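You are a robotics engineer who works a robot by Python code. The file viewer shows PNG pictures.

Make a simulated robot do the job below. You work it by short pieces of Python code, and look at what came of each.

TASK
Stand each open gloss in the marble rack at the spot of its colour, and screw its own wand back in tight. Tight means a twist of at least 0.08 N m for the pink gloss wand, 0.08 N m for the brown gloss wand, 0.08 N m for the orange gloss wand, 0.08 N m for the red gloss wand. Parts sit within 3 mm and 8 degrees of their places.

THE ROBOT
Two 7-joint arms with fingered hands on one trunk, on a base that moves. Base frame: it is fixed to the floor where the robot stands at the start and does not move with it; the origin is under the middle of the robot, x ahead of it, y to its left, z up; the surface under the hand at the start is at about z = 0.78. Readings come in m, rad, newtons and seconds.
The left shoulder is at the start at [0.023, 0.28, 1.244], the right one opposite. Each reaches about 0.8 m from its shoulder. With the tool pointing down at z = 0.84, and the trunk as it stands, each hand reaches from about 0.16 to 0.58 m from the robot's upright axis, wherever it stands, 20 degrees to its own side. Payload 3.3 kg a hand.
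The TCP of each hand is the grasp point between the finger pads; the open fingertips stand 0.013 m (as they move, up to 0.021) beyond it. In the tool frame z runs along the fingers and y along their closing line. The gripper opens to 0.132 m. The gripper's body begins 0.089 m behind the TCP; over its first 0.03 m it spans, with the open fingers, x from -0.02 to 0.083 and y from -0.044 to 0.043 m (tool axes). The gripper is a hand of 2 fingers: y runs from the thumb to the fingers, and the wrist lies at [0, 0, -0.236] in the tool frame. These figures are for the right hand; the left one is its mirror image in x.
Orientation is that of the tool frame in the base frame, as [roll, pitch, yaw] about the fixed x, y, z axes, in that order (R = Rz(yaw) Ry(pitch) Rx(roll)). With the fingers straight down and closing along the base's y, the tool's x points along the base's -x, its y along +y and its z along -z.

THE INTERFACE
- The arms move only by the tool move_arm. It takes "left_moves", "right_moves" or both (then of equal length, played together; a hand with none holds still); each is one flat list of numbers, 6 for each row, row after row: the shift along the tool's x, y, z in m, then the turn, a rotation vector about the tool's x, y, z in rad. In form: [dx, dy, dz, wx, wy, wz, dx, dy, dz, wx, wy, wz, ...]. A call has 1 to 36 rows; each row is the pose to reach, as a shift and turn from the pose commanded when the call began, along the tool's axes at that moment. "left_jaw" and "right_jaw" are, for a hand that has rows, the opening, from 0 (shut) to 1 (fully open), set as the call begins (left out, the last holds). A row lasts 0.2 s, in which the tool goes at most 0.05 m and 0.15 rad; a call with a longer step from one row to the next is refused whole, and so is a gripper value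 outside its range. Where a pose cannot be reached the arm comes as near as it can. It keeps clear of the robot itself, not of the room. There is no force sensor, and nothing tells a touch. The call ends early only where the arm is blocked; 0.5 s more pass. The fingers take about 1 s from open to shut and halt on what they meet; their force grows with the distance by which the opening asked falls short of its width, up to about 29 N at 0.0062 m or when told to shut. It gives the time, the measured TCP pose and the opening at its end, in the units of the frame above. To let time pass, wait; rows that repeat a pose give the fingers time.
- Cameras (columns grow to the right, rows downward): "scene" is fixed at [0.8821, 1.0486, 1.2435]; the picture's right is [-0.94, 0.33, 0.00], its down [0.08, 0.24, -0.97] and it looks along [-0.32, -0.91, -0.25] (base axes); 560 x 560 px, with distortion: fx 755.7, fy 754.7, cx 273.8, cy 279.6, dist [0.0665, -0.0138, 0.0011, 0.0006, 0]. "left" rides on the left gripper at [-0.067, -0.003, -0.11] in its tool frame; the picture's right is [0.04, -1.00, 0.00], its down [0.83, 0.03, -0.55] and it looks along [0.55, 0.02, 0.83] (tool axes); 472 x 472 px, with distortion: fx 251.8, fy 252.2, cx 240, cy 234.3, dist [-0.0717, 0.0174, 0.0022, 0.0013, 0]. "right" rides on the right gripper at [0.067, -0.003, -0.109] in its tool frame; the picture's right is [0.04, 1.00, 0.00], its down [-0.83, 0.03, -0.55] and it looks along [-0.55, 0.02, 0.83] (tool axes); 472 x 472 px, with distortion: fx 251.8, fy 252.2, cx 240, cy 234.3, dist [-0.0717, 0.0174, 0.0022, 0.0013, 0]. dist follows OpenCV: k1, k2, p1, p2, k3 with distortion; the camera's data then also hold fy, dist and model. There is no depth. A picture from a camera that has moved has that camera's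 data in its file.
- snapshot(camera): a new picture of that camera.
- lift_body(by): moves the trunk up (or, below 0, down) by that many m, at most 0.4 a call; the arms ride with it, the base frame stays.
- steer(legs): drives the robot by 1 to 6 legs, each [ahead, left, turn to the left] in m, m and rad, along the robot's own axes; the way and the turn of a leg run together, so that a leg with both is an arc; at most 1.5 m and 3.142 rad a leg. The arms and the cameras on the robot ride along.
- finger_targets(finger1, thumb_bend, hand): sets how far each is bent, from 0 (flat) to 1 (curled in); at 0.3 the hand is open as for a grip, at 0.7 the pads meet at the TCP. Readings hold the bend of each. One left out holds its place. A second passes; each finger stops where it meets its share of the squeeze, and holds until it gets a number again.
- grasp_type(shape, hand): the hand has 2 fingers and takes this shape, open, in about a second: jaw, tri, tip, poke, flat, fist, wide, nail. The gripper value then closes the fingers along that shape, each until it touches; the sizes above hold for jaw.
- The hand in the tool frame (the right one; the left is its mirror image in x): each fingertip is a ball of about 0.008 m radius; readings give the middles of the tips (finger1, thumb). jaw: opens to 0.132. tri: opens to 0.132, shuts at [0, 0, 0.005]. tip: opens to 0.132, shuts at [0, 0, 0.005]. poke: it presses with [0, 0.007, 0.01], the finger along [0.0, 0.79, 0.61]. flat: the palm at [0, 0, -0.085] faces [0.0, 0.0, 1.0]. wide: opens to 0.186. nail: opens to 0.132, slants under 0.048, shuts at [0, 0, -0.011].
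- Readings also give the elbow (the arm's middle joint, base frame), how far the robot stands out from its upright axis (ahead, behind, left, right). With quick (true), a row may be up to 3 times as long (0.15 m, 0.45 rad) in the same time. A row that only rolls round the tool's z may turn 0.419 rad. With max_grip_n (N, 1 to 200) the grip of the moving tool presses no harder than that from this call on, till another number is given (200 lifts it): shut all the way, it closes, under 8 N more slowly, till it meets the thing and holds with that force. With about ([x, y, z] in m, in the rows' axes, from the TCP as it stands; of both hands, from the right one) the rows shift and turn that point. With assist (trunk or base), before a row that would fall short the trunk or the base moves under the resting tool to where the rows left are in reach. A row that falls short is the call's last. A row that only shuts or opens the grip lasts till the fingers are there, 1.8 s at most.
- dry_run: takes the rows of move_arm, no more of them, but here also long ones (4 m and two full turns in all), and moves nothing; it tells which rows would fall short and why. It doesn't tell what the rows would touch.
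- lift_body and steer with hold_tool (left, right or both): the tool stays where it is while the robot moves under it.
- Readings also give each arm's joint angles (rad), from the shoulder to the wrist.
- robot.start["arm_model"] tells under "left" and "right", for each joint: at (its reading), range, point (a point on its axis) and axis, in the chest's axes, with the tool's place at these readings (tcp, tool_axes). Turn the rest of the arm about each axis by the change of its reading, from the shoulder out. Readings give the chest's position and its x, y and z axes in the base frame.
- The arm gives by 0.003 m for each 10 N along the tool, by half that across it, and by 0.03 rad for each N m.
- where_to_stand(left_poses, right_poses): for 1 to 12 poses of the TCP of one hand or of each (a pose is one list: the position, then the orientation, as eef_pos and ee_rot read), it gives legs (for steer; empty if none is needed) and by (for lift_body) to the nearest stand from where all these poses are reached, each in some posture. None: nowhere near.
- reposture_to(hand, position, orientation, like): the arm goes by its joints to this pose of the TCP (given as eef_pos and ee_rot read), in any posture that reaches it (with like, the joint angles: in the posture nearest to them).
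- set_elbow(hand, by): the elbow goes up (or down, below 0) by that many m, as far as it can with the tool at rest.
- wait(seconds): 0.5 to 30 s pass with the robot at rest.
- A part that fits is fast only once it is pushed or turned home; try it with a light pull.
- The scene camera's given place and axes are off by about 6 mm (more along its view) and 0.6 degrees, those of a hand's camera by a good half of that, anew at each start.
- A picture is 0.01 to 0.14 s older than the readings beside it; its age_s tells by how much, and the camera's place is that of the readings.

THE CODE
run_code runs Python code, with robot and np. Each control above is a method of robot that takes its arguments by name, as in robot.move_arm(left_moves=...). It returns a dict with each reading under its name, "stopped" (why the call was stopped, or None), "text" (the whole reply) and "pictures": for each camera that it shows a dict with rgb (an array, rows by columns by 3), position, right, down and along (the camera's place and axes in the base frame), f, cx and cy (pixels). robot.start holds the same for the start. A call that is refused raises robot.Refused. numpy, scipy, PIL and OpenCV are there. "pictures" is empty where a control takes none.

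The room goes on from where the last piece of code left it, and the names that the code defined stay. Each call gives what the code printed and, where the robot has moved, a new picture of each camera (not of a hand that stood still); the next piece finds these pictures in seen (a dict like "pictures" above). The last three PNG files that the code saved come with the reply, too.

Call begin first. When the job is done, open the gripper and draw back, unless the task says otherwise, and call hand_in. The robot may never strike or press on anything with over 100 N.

Request:
begin()

```text
The code runs in /workdir/runs/start0.
time_s: 0.0
left_eef_pos: [0.3586, 0.1979, 1.1193]
left_ee_rot: [-3.141, -0.001, -3.141]
left_gripper_width: 0.1318
left_shape: jaw
left_bend: [0.3, 0.3]
left_fingertips: [[-0.0005, 0.0737, 0.0057], [-0.0002, -0.0746, 0.0054]]
left_joint angles: [2.388, 0.403, -1.976, 1.871, -1.299, 0.675, -1.731]
left_elbow: [0.2218, 0.3685, 1.4358]
right_eef_pos: [0.3775, -0.1575, 1.0606]
right_ee_rot: [-3.138, -0.002, -3.14]
right_gripper_width: 0.1321
right_shape: jaw
right_bend: [0.3, 0.3]
right_fingertips: [[0.0003, 0.074, 0.0054], [-0.0007, -0.074, 0.0041]]
right_joint angles: [2.215, 0.274, -1.979, 1.787, -1.223, 0.539, 1.484]
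right_elbow: [0.2613, -0.3348, 1.4068]
trunk travel left (down, up): [-0.525, 0.236]
robot x, y, heading: [0.0049, 0.0016, 0.001]
stands out: [0.45, 0.28, 0.436, 0.395]
chest position: [0.0065, 0.0005, 1.2434]
chest axes: [[0.9998, 0.0, -0.0183], [0.0, 1.0, -0.0002], [0.0183, 0.0002, 0.9998]]
at 0 s; pictures: scene, right, left
```

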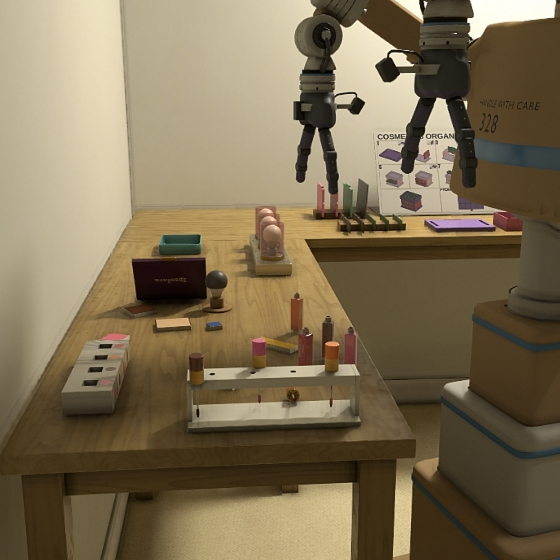

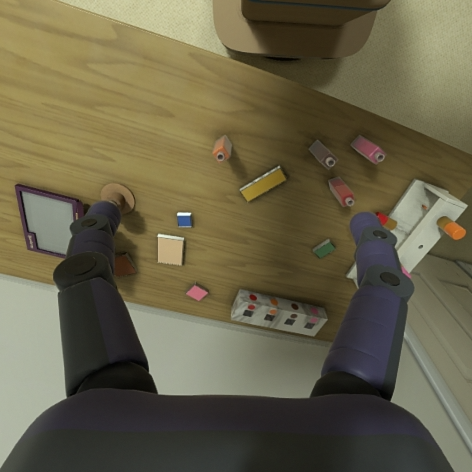

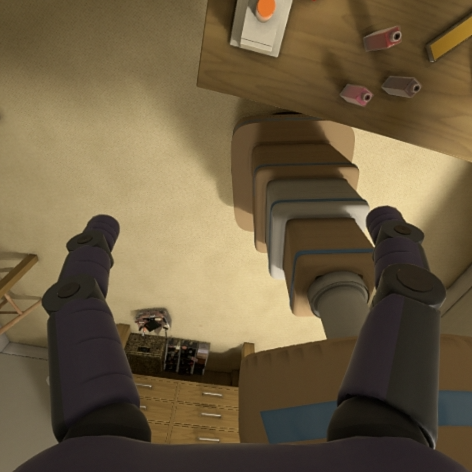

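```python
import numpy as np, cv2
from PIL import Image
print(robot.start.keys())
for k,v in robot.start['pictures'].items():
    print(k,{a:b for a,b in v.items() if a!='rgb'})
print(robot.start['arm_model'])
def crop(pic,x0,y0,x1,y1,s,name):
    im=Image.fromarray(np.asarray(pic['rgb']).astype(np.uint8)).crop((x0,y0,x1,y1))
    im=im.resize((int(im.width*s),int(im.height*s)),Image.LANCZOS); im.save(name)
P=robot.start['pictures']
crop(P['scene'],40,260,400,450,3.5,'a.png')
crop(P['right'],180,100,472,360,4,'b.png')
crop(P['left'],200,0,472,150,4,'c.png')
```

```text
dict_keys(['stopped', 'text', 'time_s', 'left_eef_pos', 'left_ee_rot', 'left_gripper_width', 'left_shape', 'left_bend', 'left_fingertips', 'left_joint angles', 'left_elbow', 'right_eef_pos', 'right_ee_rot', 'right_gripper_width', 'right_shape', 'right_bend', 'right_fingertips', 'right_joint angles', 'right_elbow', 'trunk travel left (down, up)', 'robot x, y, heading', 'stands out', 'chest position', 'chest axes', 'pictures', 'arm_model'])
scene {'position': array([0.8821, 1.0486, 1.2435]), 'right': array([-0.9431,  0.3325,  0.    ]), 'down': array([ 0.0841,  0.2384, -0.9675]), 'along': array([-0.3217, -0.9125, -0.2528]), 'f': 755.7, 'cx': 273.8, 'cy': 279.6, 'fy': 754.7, 'dist': array([ 0.0665, -0.0138,  0.0011,  0.0006,  0.    ]), 'model': 'radial', 'age_s': 0.064}
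right {'position': array([ 0.311 , -0.1597,  1.1709]), 'right': array([-4.040e-02,  9.992e-01, -4.000e-04]), 'down': array([0.8329, 0.0339, 0.5525]), 'along': array([ 0.5521,  0.0221, -0.8335]), 'f': 251.8, 'cx': 240.0, 'cy': 234.3, 'fy': 252.2, 'dist': array([-0.0717,  0.0174,  0.0022,  0.0013,  0.    ]), 'model': 'radial', 'age_s': 0.051}
left {'position': array([0.4246, 0.196 , 1.2289]), 'right': array([-0.0398, -0.9992,  0.001 ]), 'down': array([-0.8322,  0.0337,  0.5534]), 'along': array([-0.553 ,  0.0212, -0.8329]), 'f': 251.8, 'cx': 240.0, 'cy': 234.3, 'fy': 252.2, 'dist': array([-0.0717,  0.0174,  0.0022,  0.0013,  0.    ]), 'model': 'radial', 'age_s': 0.021}
{'left': {'at': [2.38813, 0.40335, -1.97571, 1.87117, -1.29818, 0.67597, -1.73172], 'range': [[-1.15192, 2.96706], [-0.40143, 2.56563], [-2.56563, 2.56563], [0.03491, 2.51327], [-1.46608, 1.46608], [-2.00713, 2.00713], [-3.00197, 3.00197]], 'point': [[0.0154, 0.2139, 0.001], [0.0154, 0.28, 0.001], [0.0701, 0.3142, 0.0598], [0.213, 0.3703, 0.1969], [0.2988, 0.1909, 0.1747], [0.3436, 0.198, 0.1205], [0.3448, 0.1981, 0.0655]], 'axis': [[0.0, -1.0, -0.0002], [-0.7319, -0.0001, 0.6814], [-0.6267, -0.3924, -0.6732], [0.5673, 0.3625, -0.7394], [-0.7567, -0.1248, -0.6417], [-0.1601, 0.9871, -0.0031], [-0.021, -0.0003, 0.9998]], 'slides': [False, False, False, False, False, False, False], 'tcp': [0.3486, 0.1981, -0.1158], 'tool_axes': [[-0.9998, 0.0, -0.021], [0.0, 1.0, 0.0003], [0.021, 0.0003, -0.9998]]}, 'right': {'at': [2.2143, 0.27454, -1.9792, 1.78809, -1.22295, 0.53878, 1.48405], 'range': [[-1.15192, 2.96706], [-0.40143, 2.56563], [-2.56563, 2.56563], [0.03491, 2.51327], [-1.46608, 1.46608], [-2.00713, 2.00713], [-3.00197, 3.00197]], 'point': [[0.0154, -0.2144, 0.0009], [0.0154, -0.2805, 0.0009], [0.0824, -0.3042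, 0.0516], [0.2514, -0.3344, 0.1651], [0.3272, -0.1541, 0.1232], [0.3646, -0.1573, 0.0632], [0.3657, -0.1574, 0.0082]], 'axis': [[0.0, -1.0, -0.0002], [0.603, 0.0002, -0.7977], [0.7679, -0.2712, 0.5804], [-0.4676, 0.3821, 0.7971], [0.8442, -0.0744, 0.5308], [0.087, 0.9962, 0.0012], [0.0208, -0.0006, -0.9998]], 'slides': [False, False, False, False, False, False, False], 'tcp': [0.3695, -0.1575, -0.1731], 'tool_axes': [[-0.9998, 0.0003, -0.0208], [0.0004, 1.0, -0.0006], [0.0208, -0.0006, -0.9998]]}}
at 0 s; pictures: a.png, b.png, c.png
```

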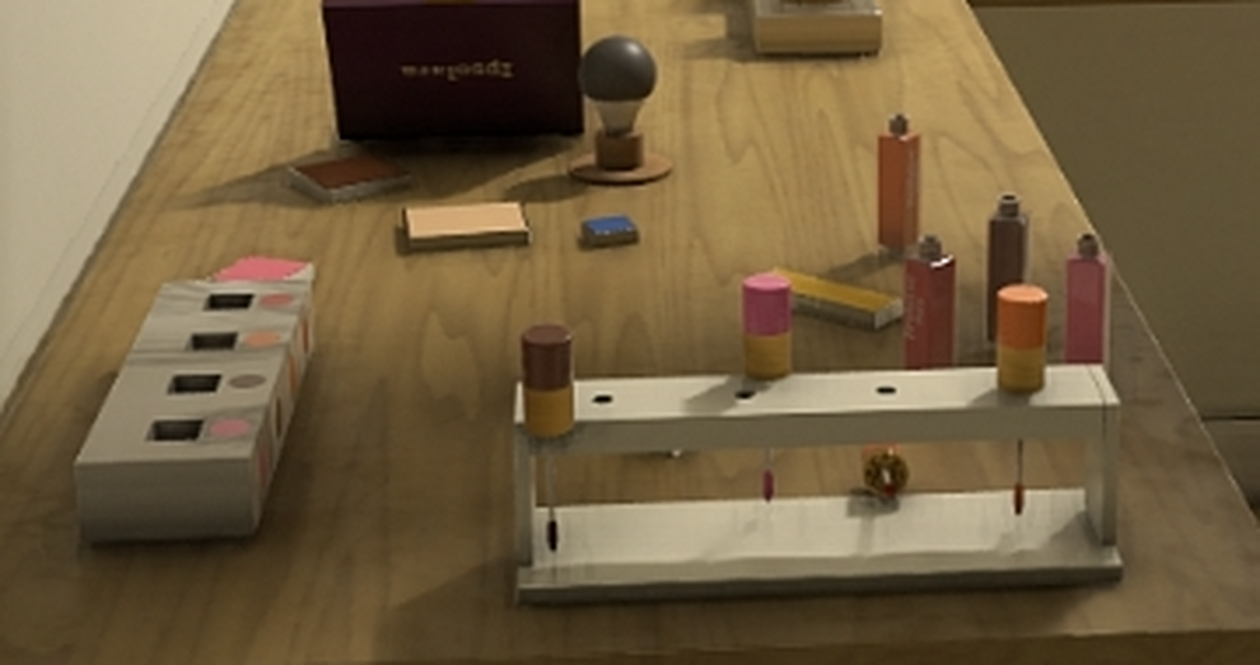

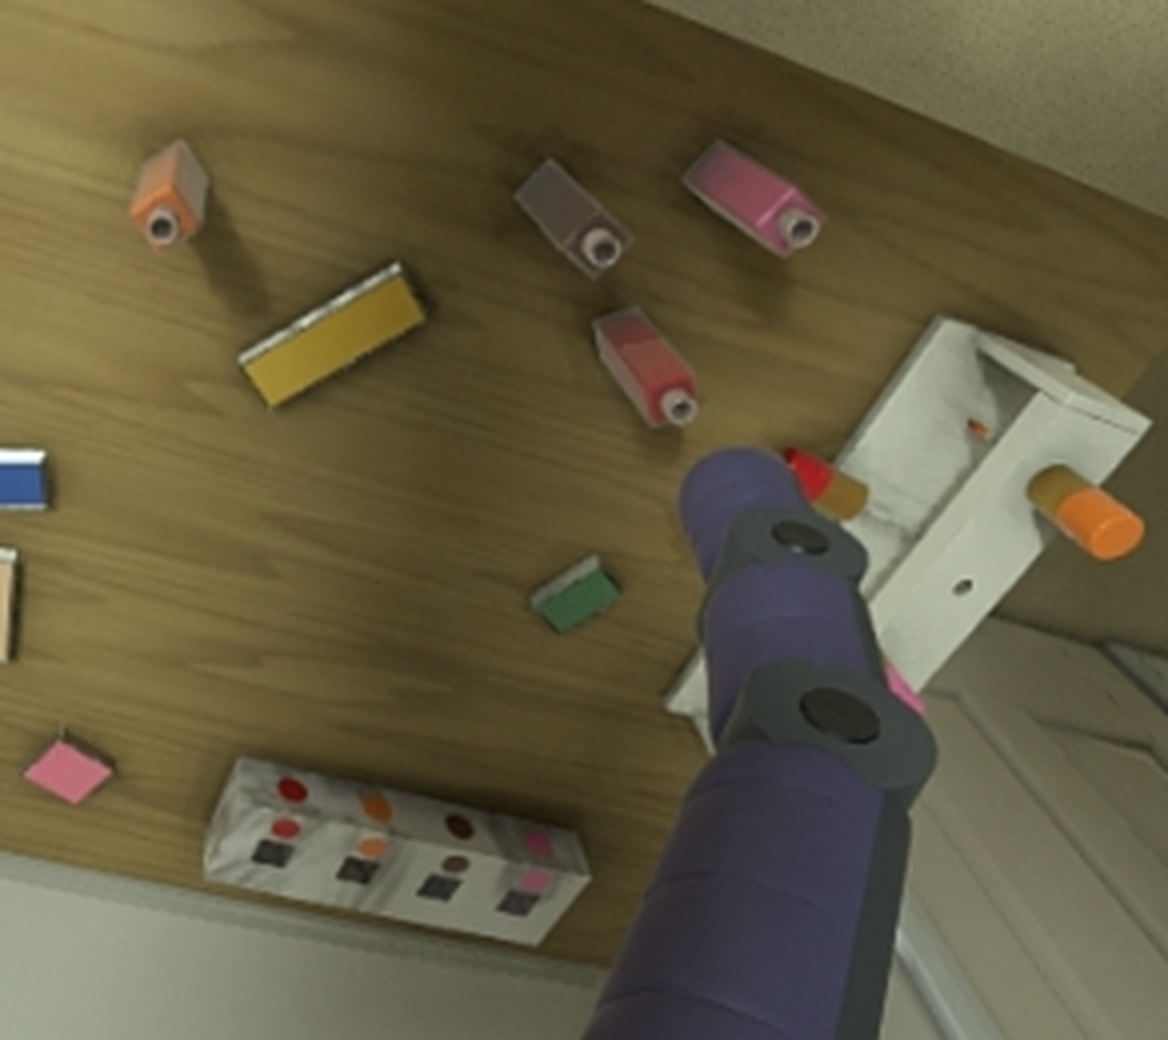

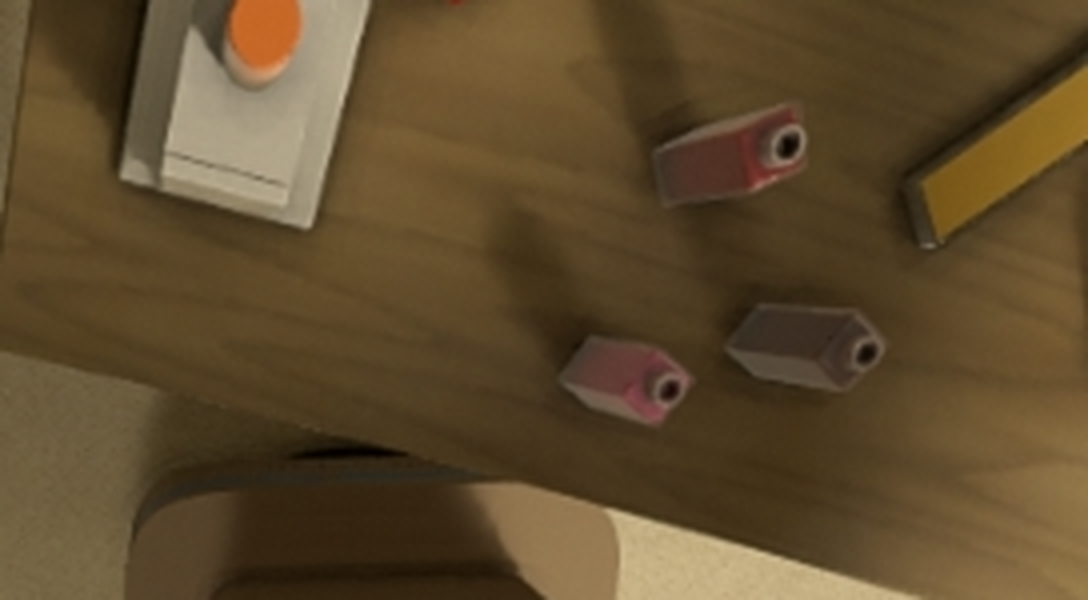

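```python
from scipy.spatial.transform import Rotation as Rot
from scipy.optimize import least_squares
np.set_printoptions(precision=4,suppress=True,linewidth=150)
def Kof(p): return np.array([[p['f'],0,p['cx']],[0,p['fy'],p['cy']],[0,0,1.]])
def Rc(p):
    M=np.array([p['right'],p['down'],p['along']]).T
    U,_,Vt=np.linalg.svd(M); return U@Vt
def ray(p,u,v):
    n=cv2.undistortPointsIter(np.array([[[u,v]]],float),Kof(p),np.array(p['dist'],float),None,None,(3,50,1e-9))[0,0]
    d=Rc(p)@np.array([n[0],n[1],1.]); return np.array(p['position']),d/np.linalg.norm(d)
def onz(p,u,v,z):
    o,d=ray(p,u,v); return o+d*(z-o[2])/d[2]
def proj(p,X):
    X=np.atleast_2d(np.array(X,float)); Xc=(X-np.array(p['position']))@Rc(p)
    uv,_=cv2.projectPoints(Xc,np.zeros(3),np.zeros(3),Kof(p),np.array(p['dist'],float)); return uv[:,0,:].squeeze()
def tri(obs):
    A=np.zeros((3,3));b=np.zeros(3);rs=[]
    for p,u,v in obs:
        o,d=ray(p,u,v);M=np.eye(3)-np.outer(d,d);A+=M;b+=M@o;rs.append((o,M))
    X=np.linalg.solve(A,b); return X,[round(float(np.linalg.norm(M@(X-o))),4) for o,M in rs]
S,R_,L_=P['scene'],P['right'],P['left']
sa=lambda x,y:(S,40+x/3.5-.5,260+y/3.5-.5)
rb=lambda x,y:(R_,180+x/4-.5,100+y/4-.5)
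lc=lambda x,y:(L_,200+x/4-.5,y/4-.5)
print('orange',tri([sa(899,118),rb(162,227)]))
print('brown',tri([sa(1008,199),rb(602,249),lc(866,353)]))
print('pink',tri([sa(1088,238),rb(800,229),lc(668,388)]))
print('red',tri([sa(930,240),rb(680,407),lc(787,145)]))
print('orange cap',tri([sa(1022,293),rb(1115,533),lc(265,30)]))
for n,a,b in [('red hole',(229,301),(272,853)),('or hole',(213,341),(358,870)),('br hole',(195,383),(439,887)),('pink hole',(176,430),(519,903))]:
    print(n,tri([sa(*a),rb(*b)]))
print('stand corner', tri([rb(942,318),lc(310,228)]))
print('green',onz(*rb(578,600),0.79))
for q in [(0,24),(230,50),(470,150),(0,272),(330,342)]: print(q,onz(R_,*q,0.78))
print(onz(*sa(545,335),0.89),onz(*sa(766,285),0.89),onz(*sa(886,473),0.79),onz(*rb(830,487),0.79))
```

```text
orange (array([ 0.4017, -0.1816,  0.8721]), [0.0033, 0.0033])
brown (array([ 0.4027, -0.0404,  0.8651]), [0.0059, 0.0041, 0.007])
pink (array([0.3923, 0.0229, 0.864 ]), [0.0061, 0.0054, 0.0074])
red (array([0.458 , 0.0006, 0.8631]), [0.0065, 0.005, 0.0069])
orange cap (array([0.4836, 0.1591, 0.893 ]), [0.0071, 0.0077, 0.0078])
red hole (array([ 0.749 , -0.1293,  0.8251]), [0.009, 0.009])
or hole (array([ 0.762 , -0.0818,  0.8242]), [0.0088, 0.0088])
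br hole (array([ 0.7753, -0.0354,  0.8236]), [0.0084, 0.0084])
pink hole (array([0.7885, 0.0123, 0.8229]), [0.0081, 0.0081])
stand corner (array([0.4449, 0.1391, 0.7799]), [0.0017, 0.0017])
green [0.5913 0.0115 0.79  ]
(0, 24) [ 0.2628 -0.4659  0.78  ]
(230, 50) [ 0.2858 -0.174   0.78  ]
(470, 150) [0.393 0.21  0.78 ]
(0, 272) [ 0.6895 -0.6754  0.78  ]
(330, 342) [0.903  0.1038 0.78  ]
[0.6643 0.1151 0.89  ] [0.5667 0.0886 0.89  ] [0.5053 0.0645 0.79  ] [0.5242 0.1122 0.79  ]
at 0 s; pictures: none, as the robot has not moved
```

```python
d=[np.pi,0,np.pi]
for h in ['left','right']:
    try:
        r=robot.where_to_stand(**{h+'_poses':[[0.749,-0.129,0.87]+d,[0.789,0.012,0.87]+d,[0.749,-0.129,0.98]+d,[0.789,0.012,0.98]+d]})
        print(h,r['text'])
    except Exception as e: print(e)
for q in [(228,50),(290,59),(355,52),(245,24),(290,25),(372,10)]: print(q,onz(R_,*q,0.3),onz(R_,*q,0.5))
crop(P['scene'],280,180,560,560,3,'a.png')
crop(P['scene'],280,0,500,220,5,'b.png')
crop(P['left'],200,80,440,380,4,'c.png')
```

```text
left legs: [[0.15, 0.0, 0.0], [0.0, 0.0, -1.047]]
by: 0.0
right legs: [[0.15, 0.0, 0.0], [0.0, 0.0, 1.047]]
by: 0.0
(228, 50) [ 0.2551 -0.1973  0.3   ] [ 0.2679 -0.1887  0.5   ]
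(290, 59) [ 0.2694 -0.0164  0.3   ] [ 0.279  -0.0493  0.5   ]
(355, 52) [0.2404 0.1699 0.3   ] [0.2566 0.0942 0.5   ]
(245, 24) [ 0.1919 -0.1517  0.3   ] [ 0.2193 -0.1536  0.5   ]
(290, 25) [ 0.1884 -0.0274  0.3   ] [ 0.2166 -0.0578  0.5   ]
(372, 10) [0.1417 0.191  0.3   ] [0.1805 0.1105 0.5   ]
at 0 s; pictures: scene, a.png, b.png, c.png
```

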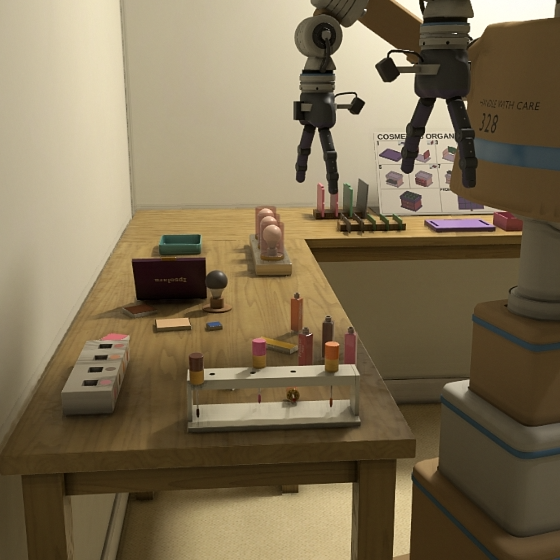

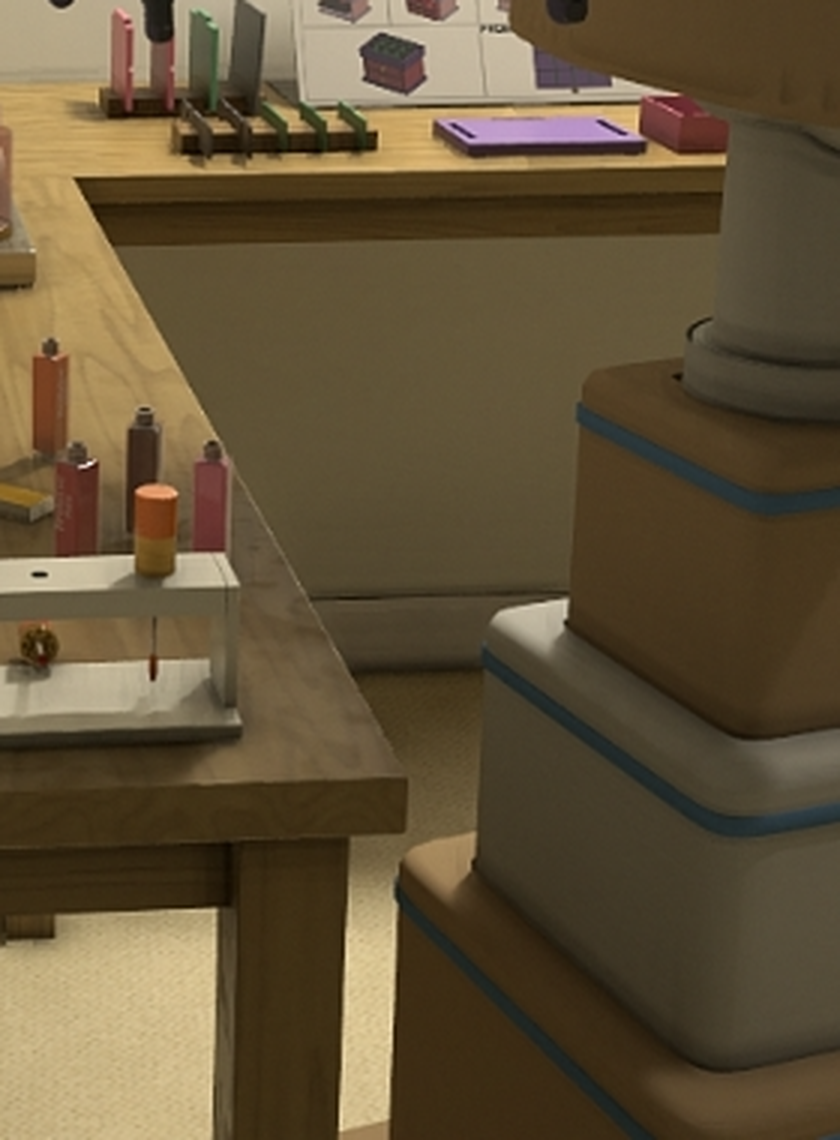

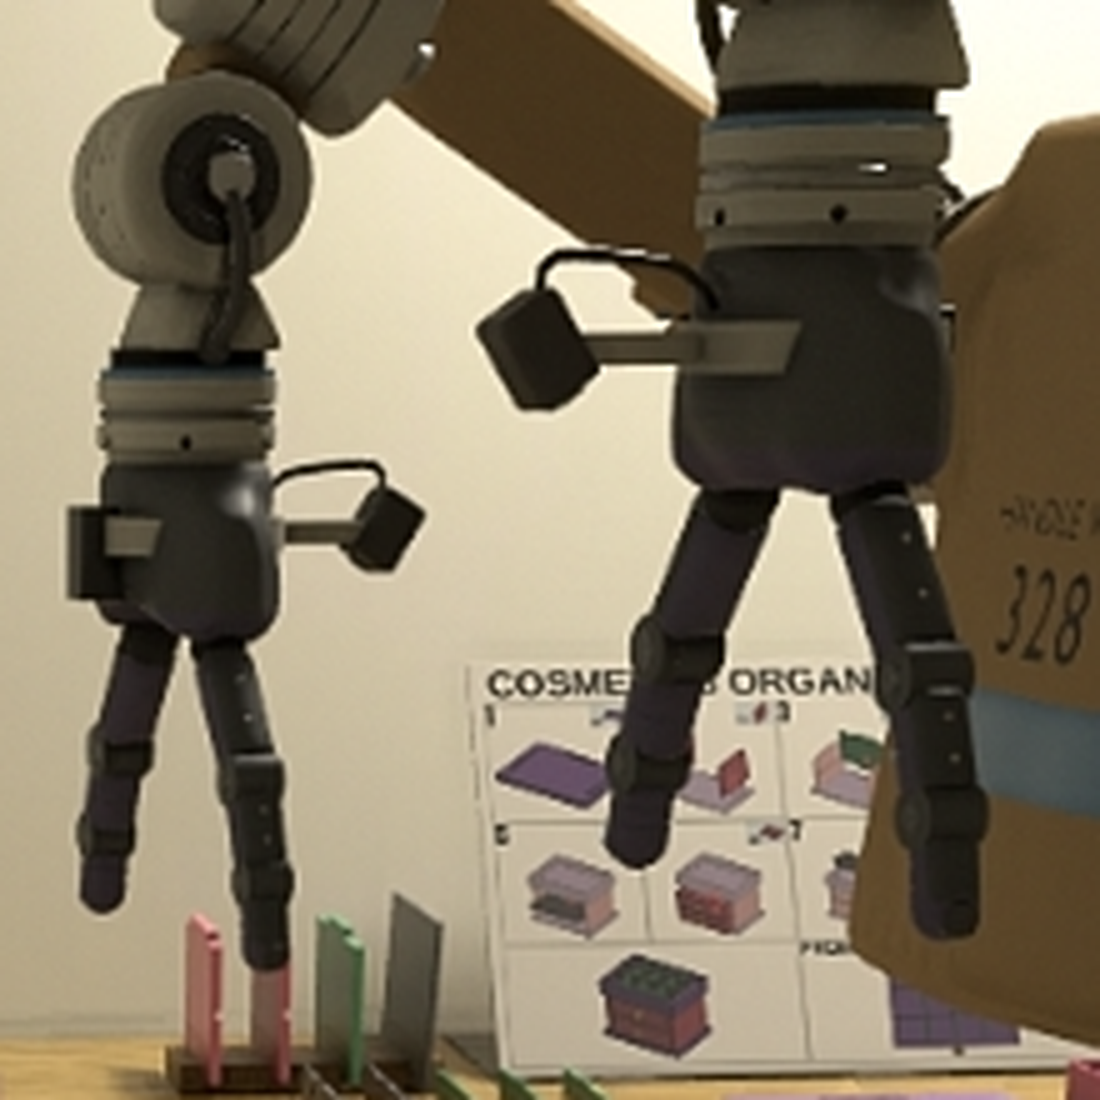

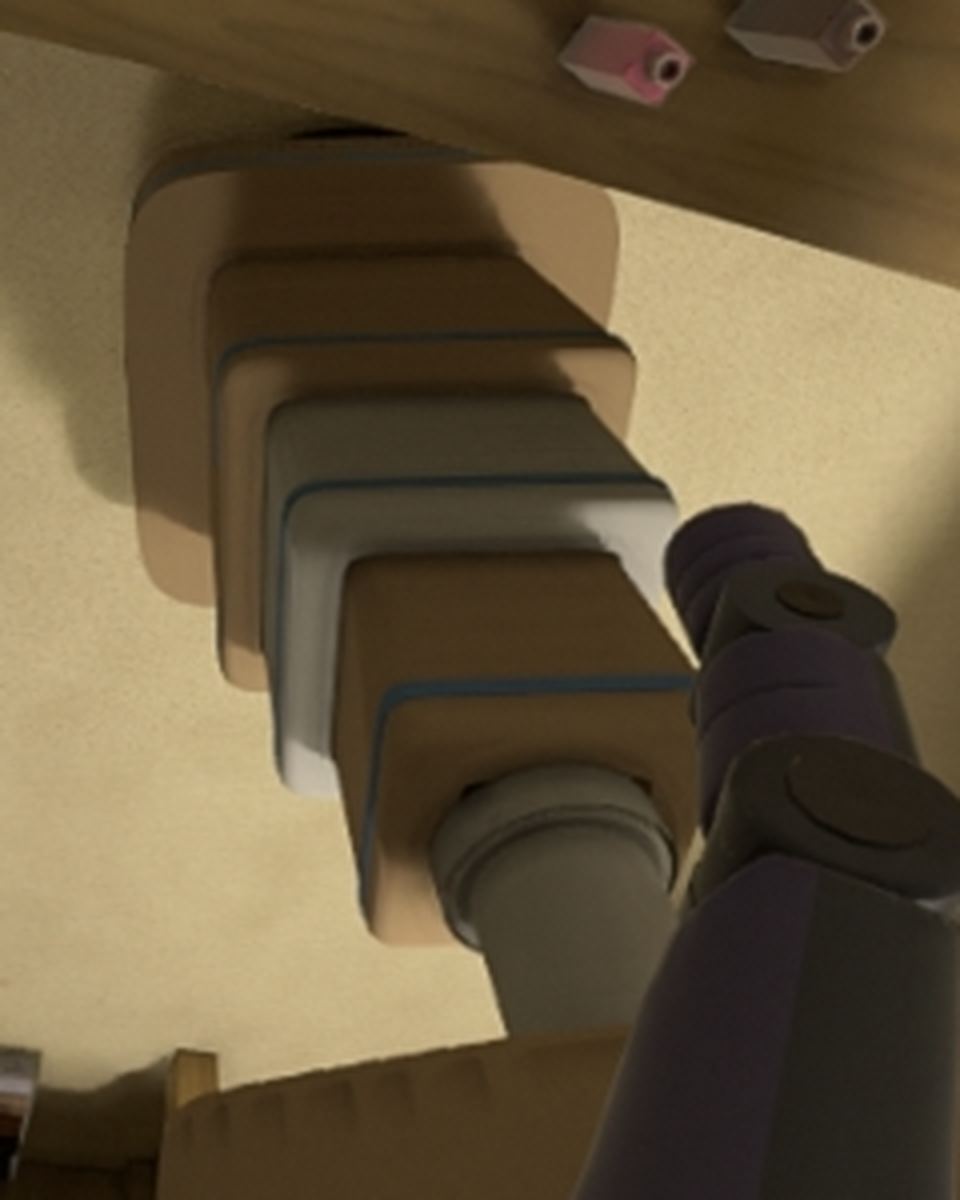

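```python
def line_y(obs):
    # line parallel to y: solve x,z
    A=[];b=[]
    for p,u,v in obs:
        o,d=ray(p,u,v); n=np.array([d[2],-d[0]]); n/=np.linalg.norm(n); A.append(n); b.append(n@o[[0,2]])
    return np.linalg.lstsq(np.array(A),np.array(b),rcond=None)[0]
for n,o,side in [('t4',[(L_,335,251.5),(S,500,332.3)],(L_,200+372/4,80+800/4)),('t3',[(L_,320,201.2),(S,477.3,426)],(L_,200+282/4,80+600/4)),('t2',[(L_,305,165),(S,451.3,517)],(L_,200+215/4,80+450/4)),('base',[(L_,290,118.8),(R_,290,58)],(L_,200+126/4,80+350/4))]:
    xz=line_y(o); print(n,xz,onz(*side,xz[1]))
a0=onz(R_,230,50,.78);a1=onz(R_,470,150,.78);c0=onz(L_,197,86,.78);c1=onz(L_,470,159,.78)
print(a0,a1,c0,c1,np.degrees(np.arctan2(*(c0-c1)[:2])))
th=np.radians(15.6); nT=np.array([np.cos(th),-np.sin(th),0]); tT=np.array([np.sin(th),np.cos(th),0])
nt=lambda X:np.array([X@nT,X@tT,X[2]])
print('corner',nt(c0), 'scene corner',nt(onz(S,415,439,.78)),'far corner',nt(onz(S,0,461,.78)))
def ont(p,u,v,t):
    o,d=ray(p,u,v); return o+d*(t-o@tT)/(d@tT)
tc=nt(c0)[1]
for q in [(415,439),(415,457),(396,462),(358,462),(396,555),(352,500),(300,486),(25,480),(62,480)]: print(q,nt(ont(S,*q,tc if q[0]>400 else tc-0.03)))
print('wall foot',nt(onz(S,118,520,0.0)),nt(onz(S,108,555,0.0)))
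```

```text
t4 [0.1105 0.8296] [0.0359 0.0958 0.8296]
t3 [0.1371 0.6569] [0.0554 0.1278 0.6569]
t2 [0.1726 0.48  ] [0.0871 0.1644 0.48  ]
base [0.2616 0.1953] [0.0771 0.2448 0.1953]
[ 0.2858 -0.174   0.78  ] [0.393 0.21  0.78 ] [0.4087 0.264  0.78  ] [ 0.2791 -0.2285  0.78  ] 14.744280899385334
corner [0.3227 0.3642 0.78  ] scene corner [0.3173 0.3321 0.78  ] far corner [0.8529 0.3543 0.78  ]
(415, 439) [0.3261 0.3642 0.7963]
(415, 457) [0.325  0.3642 0.7708]
(396, 462) [0.3422 0.3342 0.7481]
(358, 462) [0.3937 0.3342 0.7497]
(396, 555) [0.3373 0.3342 0.6073]
(352, 500) [0.4005 0.3342 0.6936]
(300, 486) [0.4714 0.3342 0.717 ]
(25, 480) [0.8302 0.3342 0.7412]
(62, 480) [0.7836 0.3342 0.7389]
wall foot [ 0.8901 -0.7575  0.    ] [ 0.8944 -0.5904  0.    ]
at 0 s; pictures: none, as the robot has not moved
```

```python
AM=robot.start['arm_model']
def rodr(a,t):
    a=np.array(a)/np.linalg.norm(a);K=np.array([[0,-a[2],a[1]],[a[2],0,-a[0]],[-a[1],a[0],0]]);return np.eye(3)+np.sin(t)*K+(1-np.cos(t))*K@K
def fk(h,q,full=False):
    m=AM[h];R=np.eye(3);p=np.zeros(3);axs=[];pts=[]
    for i in range(7):
        a=np.array(m['axis'][i]);c=np.array(m['point'][i])
        axs.append(R@a);pts.append(R@c+p)
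        Ri=rodr(a,q[i]-m['at'][i]); p=p+R@(c-Ri@c); R=R@Ri
    T=R@np.array(m['tcp'])+p; Rt=R@np.array(m['tool_axes']).T
    if full: return T,Rt,np.array(axs),np.array(pts)
    return T,Rt
st=robot.start
C0=np.array(st['chest position']);CA0=np.array(st['chest axes']).T
for h in ['left','right']:
    T,Rt=fk(h,st[h+'_joint angles']); print(C0+CA0@T,C0+CA0.T@T,st[h+'_eef_pos'],Rot.from_matrix(CA0@Rt).as_euler('xyz'),Rot.from_matrix(CA0.T@Rt).as_euler('xyz'))
def ik(h,T,Rt,q0,it=80,mar=0.05):
    rg=np.array(AM[h]['range']);q=np.array(q0,float)
    for k in range(it):
        t,r,ax,pt=fk(h,q,True)
        e=np.r_[T-t,0.3*Rot.from_matrix(Rt@r.T).as_rotvec()]
        if np.linalg.norm(e)<2e-4: break
        J=np.r_[np.cross(ax,t-pt).T,0.3*ax.T]
        w=np.ones(7)
        for _ in range(2):
            Jw=J*w; dq=w*(Jw.T@np.linalg.solve(Jw@Jw.T+1e-4*np.eye(6),e))
            bad=((q+dq*0.01<rg[:,0]+mar)&(dq<0))|((q+dq*0.01>rg[:,1]-mar)&(dq>0))
            if not bad.any(): break
            w[bad]=0
        dq*=min(1,0.3/np.abs(dq).max().clip(1e-9)); q=np.clip(q+dq,rg[:,0]+mar,rg[:,1]-mar)
    return q,np.linalg.norm(e)
Rdown=lambda yaw: Rot.from_euler('xyz',[np.pi,0,yaw]).as_matrix()
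import time;t0=time.time()
# reach map in chest frame for right hand
for z in [-0.39,-0.26]:
  print('z',z+1.2434)
  for x in np.arange(0.6,-0.11,-0.05):
    s=''
    for y in np.arange(0.1,-0.86,-0.05):
        best=9
        for yaw in [np.pi,np.pi/2]:
            q,e=ik('right',np.array([x,y,z]),Rdown(yaw),AM['right']['at'],it=40); best=min(best,e)
            if e<1e-3: break
        s+='#' if best<1e-3 else '.'
    print('%5.2f'%x,s)
print(time.time()-t0)
```

```text
[0.3531 0.1988 1.1211] [0.3574 0.1989 1.134 ] [0.3586, 0.1979, 1.1193] [ 3.1404  0.0034 -3.1403] [ 3.14    0.04   -3.1403]
[ 0.3731 -0.1568  1.064 ] [ 0.3794 -0.1567  1.0775] [0.3775, -0.1575, 1.0606] [-3.1411  0.0034  3.1409] [-3.1415  0.0401  3.1409]
z 0.8534
 0.60 ....................
 0.55 ....................
 0.50 .....######.........
 0.45 ...###########......
 0.40 ...############.....
 0.35 ..##############....
 0.30 ..###############...
 0.25 ..################..
 0.20 ..################..
 0.15 ...###.....########.
 0.10 ....#......########.
 0.05 ............#######.
-0.00 ............###.###.
-0.05 ............####.#..
-0.10 ...........##.###...
z 0.9834
 0.60 ....................
 0.55 ....................
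 0.50 ....#######.........
 0.45 ...##########.......
 0.40 ..#############.....
 0.35 ..##############....
 0.30 ..###########.......
 0.25 ..#####..##.........
 0.20 ..###...............
 0.15 ..##...........##...
 0.10 ...#...........##.#.
 0.05 ...............#....
-0.00 ..............#.##..
-0.05 .................##.
-0.10 ................#.#.
39.44052577018738
at 0 s; pictures: none, as the robot has not moved
```

```python
import pickle
ST=dict(robot.start)
VIEWS=[]
def upd(r):
    for k,v in r.items():
        if k not in('pictures',): ST[k]=v
    if r.get('stopped'): print('STOPPED:',r['stopped'])
    return r
def pose(h): return np.array(ST[h+'_eef_pos'],float),Rot.from_euler('xyz',ST[h+'_ee_rot']).as_matrix()
def rows_for(h,wps,step=0.03,astep=0.12,p0=None,R0=None):
    if p0 is None: p0,R0=pose(h)
    rows=[];pa,Ra=p0,R0
    for pb,Rb in wps:
        pb=pa if pb is None else np.array(pb,float); Rb=Ra if Rb is None else Rb
        w=Rot.from_matrix(Ra.T@Rb).as_rotvec()
        n=int(max(1,np.ceil(np.linalg.norm(pb-pa)/step),np.ceil(np.linalg.norm(w)/astep)))
        for i in range(1,n+1):
            p=pa+(pb-pa)*i/n;R=Ra@Rot.from_rotvec(w*i/n).as_matrix()
            rows.append(np.r_[R0.T@(p-p0),Rot.from_matrix(R0.T@R).as_rotvec()])
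        pa,Ra=pb,Rb
    return np.array(rows)
def dry(h,wps,**k):
    rows=rows_for(h,wps,step=0.1,astep=0.4)
    return robot.dry_run(**{h+'_moves':[float(x) for x in rows.ravel()]})['text']
def go(h,wps,step=0.03,astep=0.12,jaw=None,v=True,**k):
    rows=rows_for(h,wps,step,astep)
    assert len(rows)<=36,len(rows)
    a={h+'_moves':[float(x) for x in rows.ravel()]}
    if jaw is not None: a[h+'_jaw']=float(jaw)
    a.update(k)
    r=upd(robot.move_arm(**a))
    if v: show(h,wps[-1])
    return r
def show(h,t=None):
    p,R=pose(h);s=''
    if t is not None:
        if t[0] is not None: s+=' perr(mm) %s'%np.round((p-np.array(t[0]))*1e3,1)
        if t[1] is not None: s+=' rerr %s'%np.round(Rot.from_matrix(R@t[1].T).as_rotvec(),3)
    print(h,p,np.round(ST[h+'_ee_rot'],3),'w',ST[h+'_gripper_width'],'q',np.round(ST[h+'_joint angles'],2),s)
def keep(r,cam,tag=''):
    p=dict(r['pictures'][cam]); p['cam']=cam; p['tag']=tag
    if cam!='scene': p['tp'],p['tR']=pose(cam); p['tips']=np.array(ST[cam+'_fingertips'])
    VIEWS.append(p); return p
def snap(cam,tag=''):
    r=robot.snapshot(camera=cam); upd(r); return keep(r,cam,tag)
def save(p,name,s=2): crop(p,0,0,p['rgb'].shape[1],p['rgb'].shape[0],s,name)
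for c in ['right','left']: keep(robot.start,c,'start')
print(dry('right',[([0.40,-0.06,0.94],Rdown(np.pi))]))
r=go('right',[([0.40,-0.06,0.94],Rdown(np.pi))])
print(r['text'])
p=keep(r,'right','a'); save(p,'a.png')
r=robot.snapshot(camera='right'); print(r.keys(), r['text'])
```

```text
every row is in reach
right fingertips at the last pose, as now bent (base frame): [[0.4, 0.015, 0.937], [0.399, -0.133, 0.937]]
right [ 0.4025 -0.0561  0.9425] [3.141 0.002 3.14 ] w 0.1321 q [ 1.89 -0.09 -2.05  1.4  -1.11  0.38  1.51]  perr(mm) [2.5 3.9 2.5] rerr [ 0.001 -0.002 -0.002]
time_s: 2.2
left_eef_pos: [0.3588, 0.1983, 1.1189]
left_ee_rot: [-3.139, -0.001, -3.141]
left_gripper_width: 0.1318
left_shape: jaw
left_bend: [0.3, 0.3]
left_fingertips: [[-0.0005, 0.0737, 0.0057], [-0.0002, -0.0746, 0.0054]]
left_joint angles: [2.388, 0.403, -1.976, 1.869, -1.299, 0.677, -1.731]
left_elbow: [0.2244, 0.3675, 1.4377]
right_eef_pos: [0.4025, -0.0561, 0.9425]
right_ee_rot: [3.141, 0.002, 3.14]
right_gripper_width: 0.1321
right_shape: jaw
right_bend: [0.3, 0.3]
right_fingertips: [[0.0003, 0.074, 0.0054], [-0.0007, -0.074, 0.0041]]
right_joint angles: [1.89, -0.091, -2.054, 1.405, -1.11, 0.375, 1.513]
right_elbow: [0.3016, -0.2295, 1.3199]
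right joints allow a turn about the tool's z of: [1.571, -2.443]
trunk travel left (down, up): [-0.525, 0.236]
robot x, y, heading: [0.0049, 0.0016, 0.001]
stands out: [0.45, 0.28, 0.436, 0.336]
chest position: [0.0079, 0.001, 1.2427]
chest axes: [[0.9998, 0.0, -0.0186], [0.0, 1.0, -0.0009], [0.0186, 0.0009, 0.9998]]
Traceback (most recent call last):
  File "code6", line 52, in <module>
    p=keep(r,'right','a'); save(p,'a.png')
  File "code6", line 42, in keep
    p=dict(r['pictures'][cam]); p['cam']=cam; p['tag']=tag
           ~~~~~~~~~~~~~^^^^^
KeyError: 'right'
at 2 s; pictures: scene, right
```

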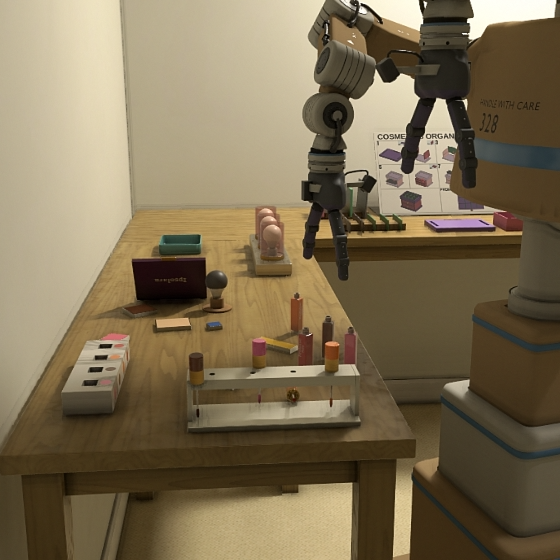

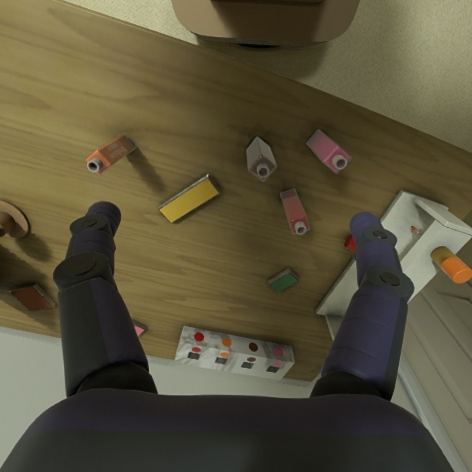

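```python
r=robot.snapshot(camera='right'); print(r.keys(), r['text'])
for i in range(3):
    r=upd(robot.wait(seconds=0.5)); show('right')
p=snap('right','a'); print({a:b for a,b in p.items() if a!='rgb'})
print(p['tR'].T@(p['position']-p['tp']), p['tR'].T@Rc(p))
q=VIEWS[0]; print(q['tR'].T@(q['position']-q['tp']), q['tR'].T@Rc(q))
```

```text
dict_keys(['stopped', 'text', 'taken', 'pictures']) taken
right [ 0.4025 -0.0563  0.9426] [3.141 0.001 3.14 ] w 0.1321 q [ 1.89 -0.09 -2.05  1.4  -1.11  0.38  1.51] 
right [ 0.4025 -0.0563  0.9426] [3.141 0.001 3.14 ] w 0.1321 q [ 1.89 -0.09 -2.05  1.4  -1.11  0.38  1.51] 
right [ 0.4025 -0.0563  0.9426] [3.141 0.001 3.14 ] w 0.1321 q [ 1.89 -0.09 -2.05  1.4  -1.11  0.38  1.51] 
{'position': array([ 0.3354, -0.0586,  1.0533]), 'right': array([-0.0388,  0.9992, -0.0011]), 'down': array([0.8313, 0.0328, 0.5549]), 'along': array([ 0.5545,  0.0206, -0.8319]), 'f': 251.8, 'cx': 240.0, 'cy': 234.3, 'fy': 252.2, 'dist': array([-0.0717,  0.0174,  0.0022,  0.0013,  0.    ]), 'model': 'radial', 'age_s': 0.048, 'cam': 'right', 'tag': 'a', 'tp': array([ 0.4025, -0.0563,  0.9426]), 'tR': array([[-1.    ,  0.0016,  0.001 ],
       [ 0.0016,  1.    ,  0.0006],
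       [-0.001 ,  0.0006, -1.    ]]), 'tips': array([[ 0.0003,  0.074 ,  0.0054],
       [-0.0007, -0.074 ,  0.0041]])}
[ 0.067  -0.0023 -0.1108] [[ 0.0404 -0.8318 -0.5536]
 [ 0.9992  0.0345  0.021 ]
 [ 0.0016 -0.554   0.8325]]
[ 0.0667 -0.0025 -0.1102] [[ 0.0388 -0.8318 -0.5538]
 [ 0.9992  0.0306  0.0242]
 [-0.0032 -0.5543  0.8323]]
at 4 s; pictures: scene
```

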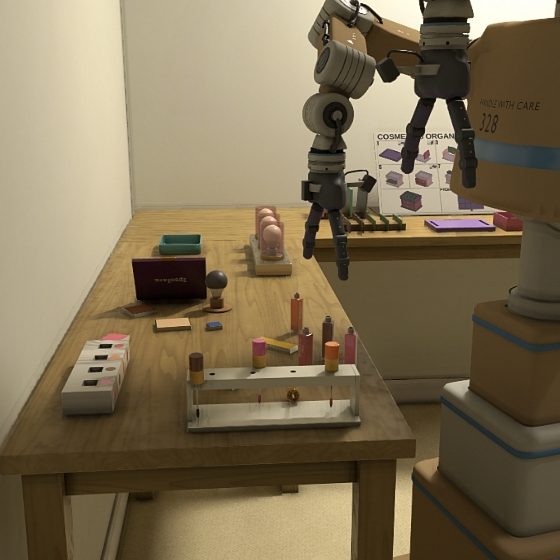

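```python
def Rt(yaw,pitch=0,roll=0): return Rot.from_euler('z',yaw).as_matrix()@Rot.from_euler('xyz',[np.pi,0,0]).as_matrix()@Rot.from_euler('yx',[pitch,roll]).as_matrix()
poses=[([0.40,-0.16,0.93],Rt(np.pi+0.6)),([0.42,-0.13,0.95],Rt(np.pi+1.3)),([0.45,-0.07,0.93],Rt(np.pi+0.7)),([0.44,-0.04,0.93],Rt(np.pi-0.1)),([0.41,-0.06,0.94],Rt(np.pi-0.8)),([0.40,-0.13,0.93],Rt(np.pi-1.4)),([0.36,-0.12,0.93],Rt(np.pi-0.5))]
print(dry('right',poses))
for i,w in enumerate(poses):
    r=go('right',[w]); robot.wait(seconds=0.5); upd(robot.wait(seconds=0.5)); p=snap('right','cal%d'%i)
    print(p['tR'].T@(p['position']-p['tp']), Rot.from_matrix(p['tR'].T@Rc(p)).as_rotvec())
def mosaic(ps,name,cols=3,s=1):
    ims=[np.asarray(p['rgb']).astype(np.uint8) for p in ps]
    while len(ims)%cols: ims.append(np.zeros_like(ims[0]))
    M=np.vstack([np.hstack(ims[i:i+cols]) for i in range(0,len(ims),cols)])
    im=Image.fromarray(M); im.resize((int(im.width*s),int(im.height*s)),Image.LANCZOS).save(name)
mosaic(VIEWS[-7:],'a.png')
```

```text
every row is in reach
right fingertips at the last pose, as now bent (base frame): [[0.392, -0.058, 0.924], [0.321, -0.188, 0.924]]
right [ 0.3983 -0.1653  0.9278] [ 3.141  0.003 -2.546] w 0.1321 q [ 1.96  0.22 -2.22  1.72 -0.96  0.28  0.88]  perr(mm) [-1.7 -5.3 -2.2] rerr [ 0.002 -0.002 -0.004]
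[ 0.0655 -0.0024 -0.1105] [-0.4642 -0.4457  1.484 ]
right [ 0.4222 -0.1288  0.9512] [ 3.139 -0.004 -1.836] w 0.1321 q [ 2.01  0.06 -2.25  1.54 -0.94  0.45  0.17]  perr(mm) [2.2 1.2 1.2] rerr [-0.003  0.004  0.006]
[ 0.0677 -0.001  -0.1097] [-0.4618 -0.4491  1.4826]
right [ 0.45   -0.0692  0.9305] [-3.139  0.007 -2.444] w 0.1321 q [ 1.85 -0.14 -2.17  1.14 -1.07  0.48  0.64]  perr(mm) [0.  0.8 0.5] rerr [ 0.003 -0.007 -0.002]
[ 0.0656 -0.0017 -0.1094] [-0.4665 -0.4471  1.482 ]
right [ 0.4408 -0.0392  0.932 ] [3.141 0.001 3.043] w 0.1321 q [ 1.75 -0.22 -1.98  0.97 -1.28  0.38  1.31]  perr(mm) [0.8 0.8 2. ] rerr [ 0.    -0.001  0.001]
[ 0.0686 -0.0023 -0.1094] [-0.4651 -0.4472  1.4795]
right [ 0.4083 -0.0611  0.9378] [-3.139  0.007  2.34 ] w 0.1321 q [ 1.83 -0.07 -1.96  1.34 -1.23  0.32  2.22]  perr(mm) [-1.7 -1.1 -2.2] rerr [-0.007 -0.003 -0.002]
[ 0.067  -0.0028 -0.1106] [-0.466  -0.4473  1.4816]
right [ 0.4008 -0.1294  0.9285] [-3.141 -0.003  1.741] w 0.1321 q [ 1.8   0.18 -1.93  1.59 -1.24  0.2   2.8 ]  perr(mm) [ 0.8  0.6 -1.5] rerr [ 0.003  0.001 -0.001]
[ 0.0666 -0.0029 -0.1106] [-0.4645 -0.4464  1.4815]
right [ 0.3609 -0.1216  0.9323] [-3.141  0.003  2.64 ] w 0.1321 q [ 1.86  0.18 -1.98  1.8  -1.16  0.18  2.11]  perr(mm) [ 0.9 -1.6  2.3] rerr [-0.002 -0.002 -0.002]
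[ 0.0677 -0.003  -0.1099] [-0.4644 -0.4449  1.4814]
at 24 s; pictures: scene, right, a.png
```

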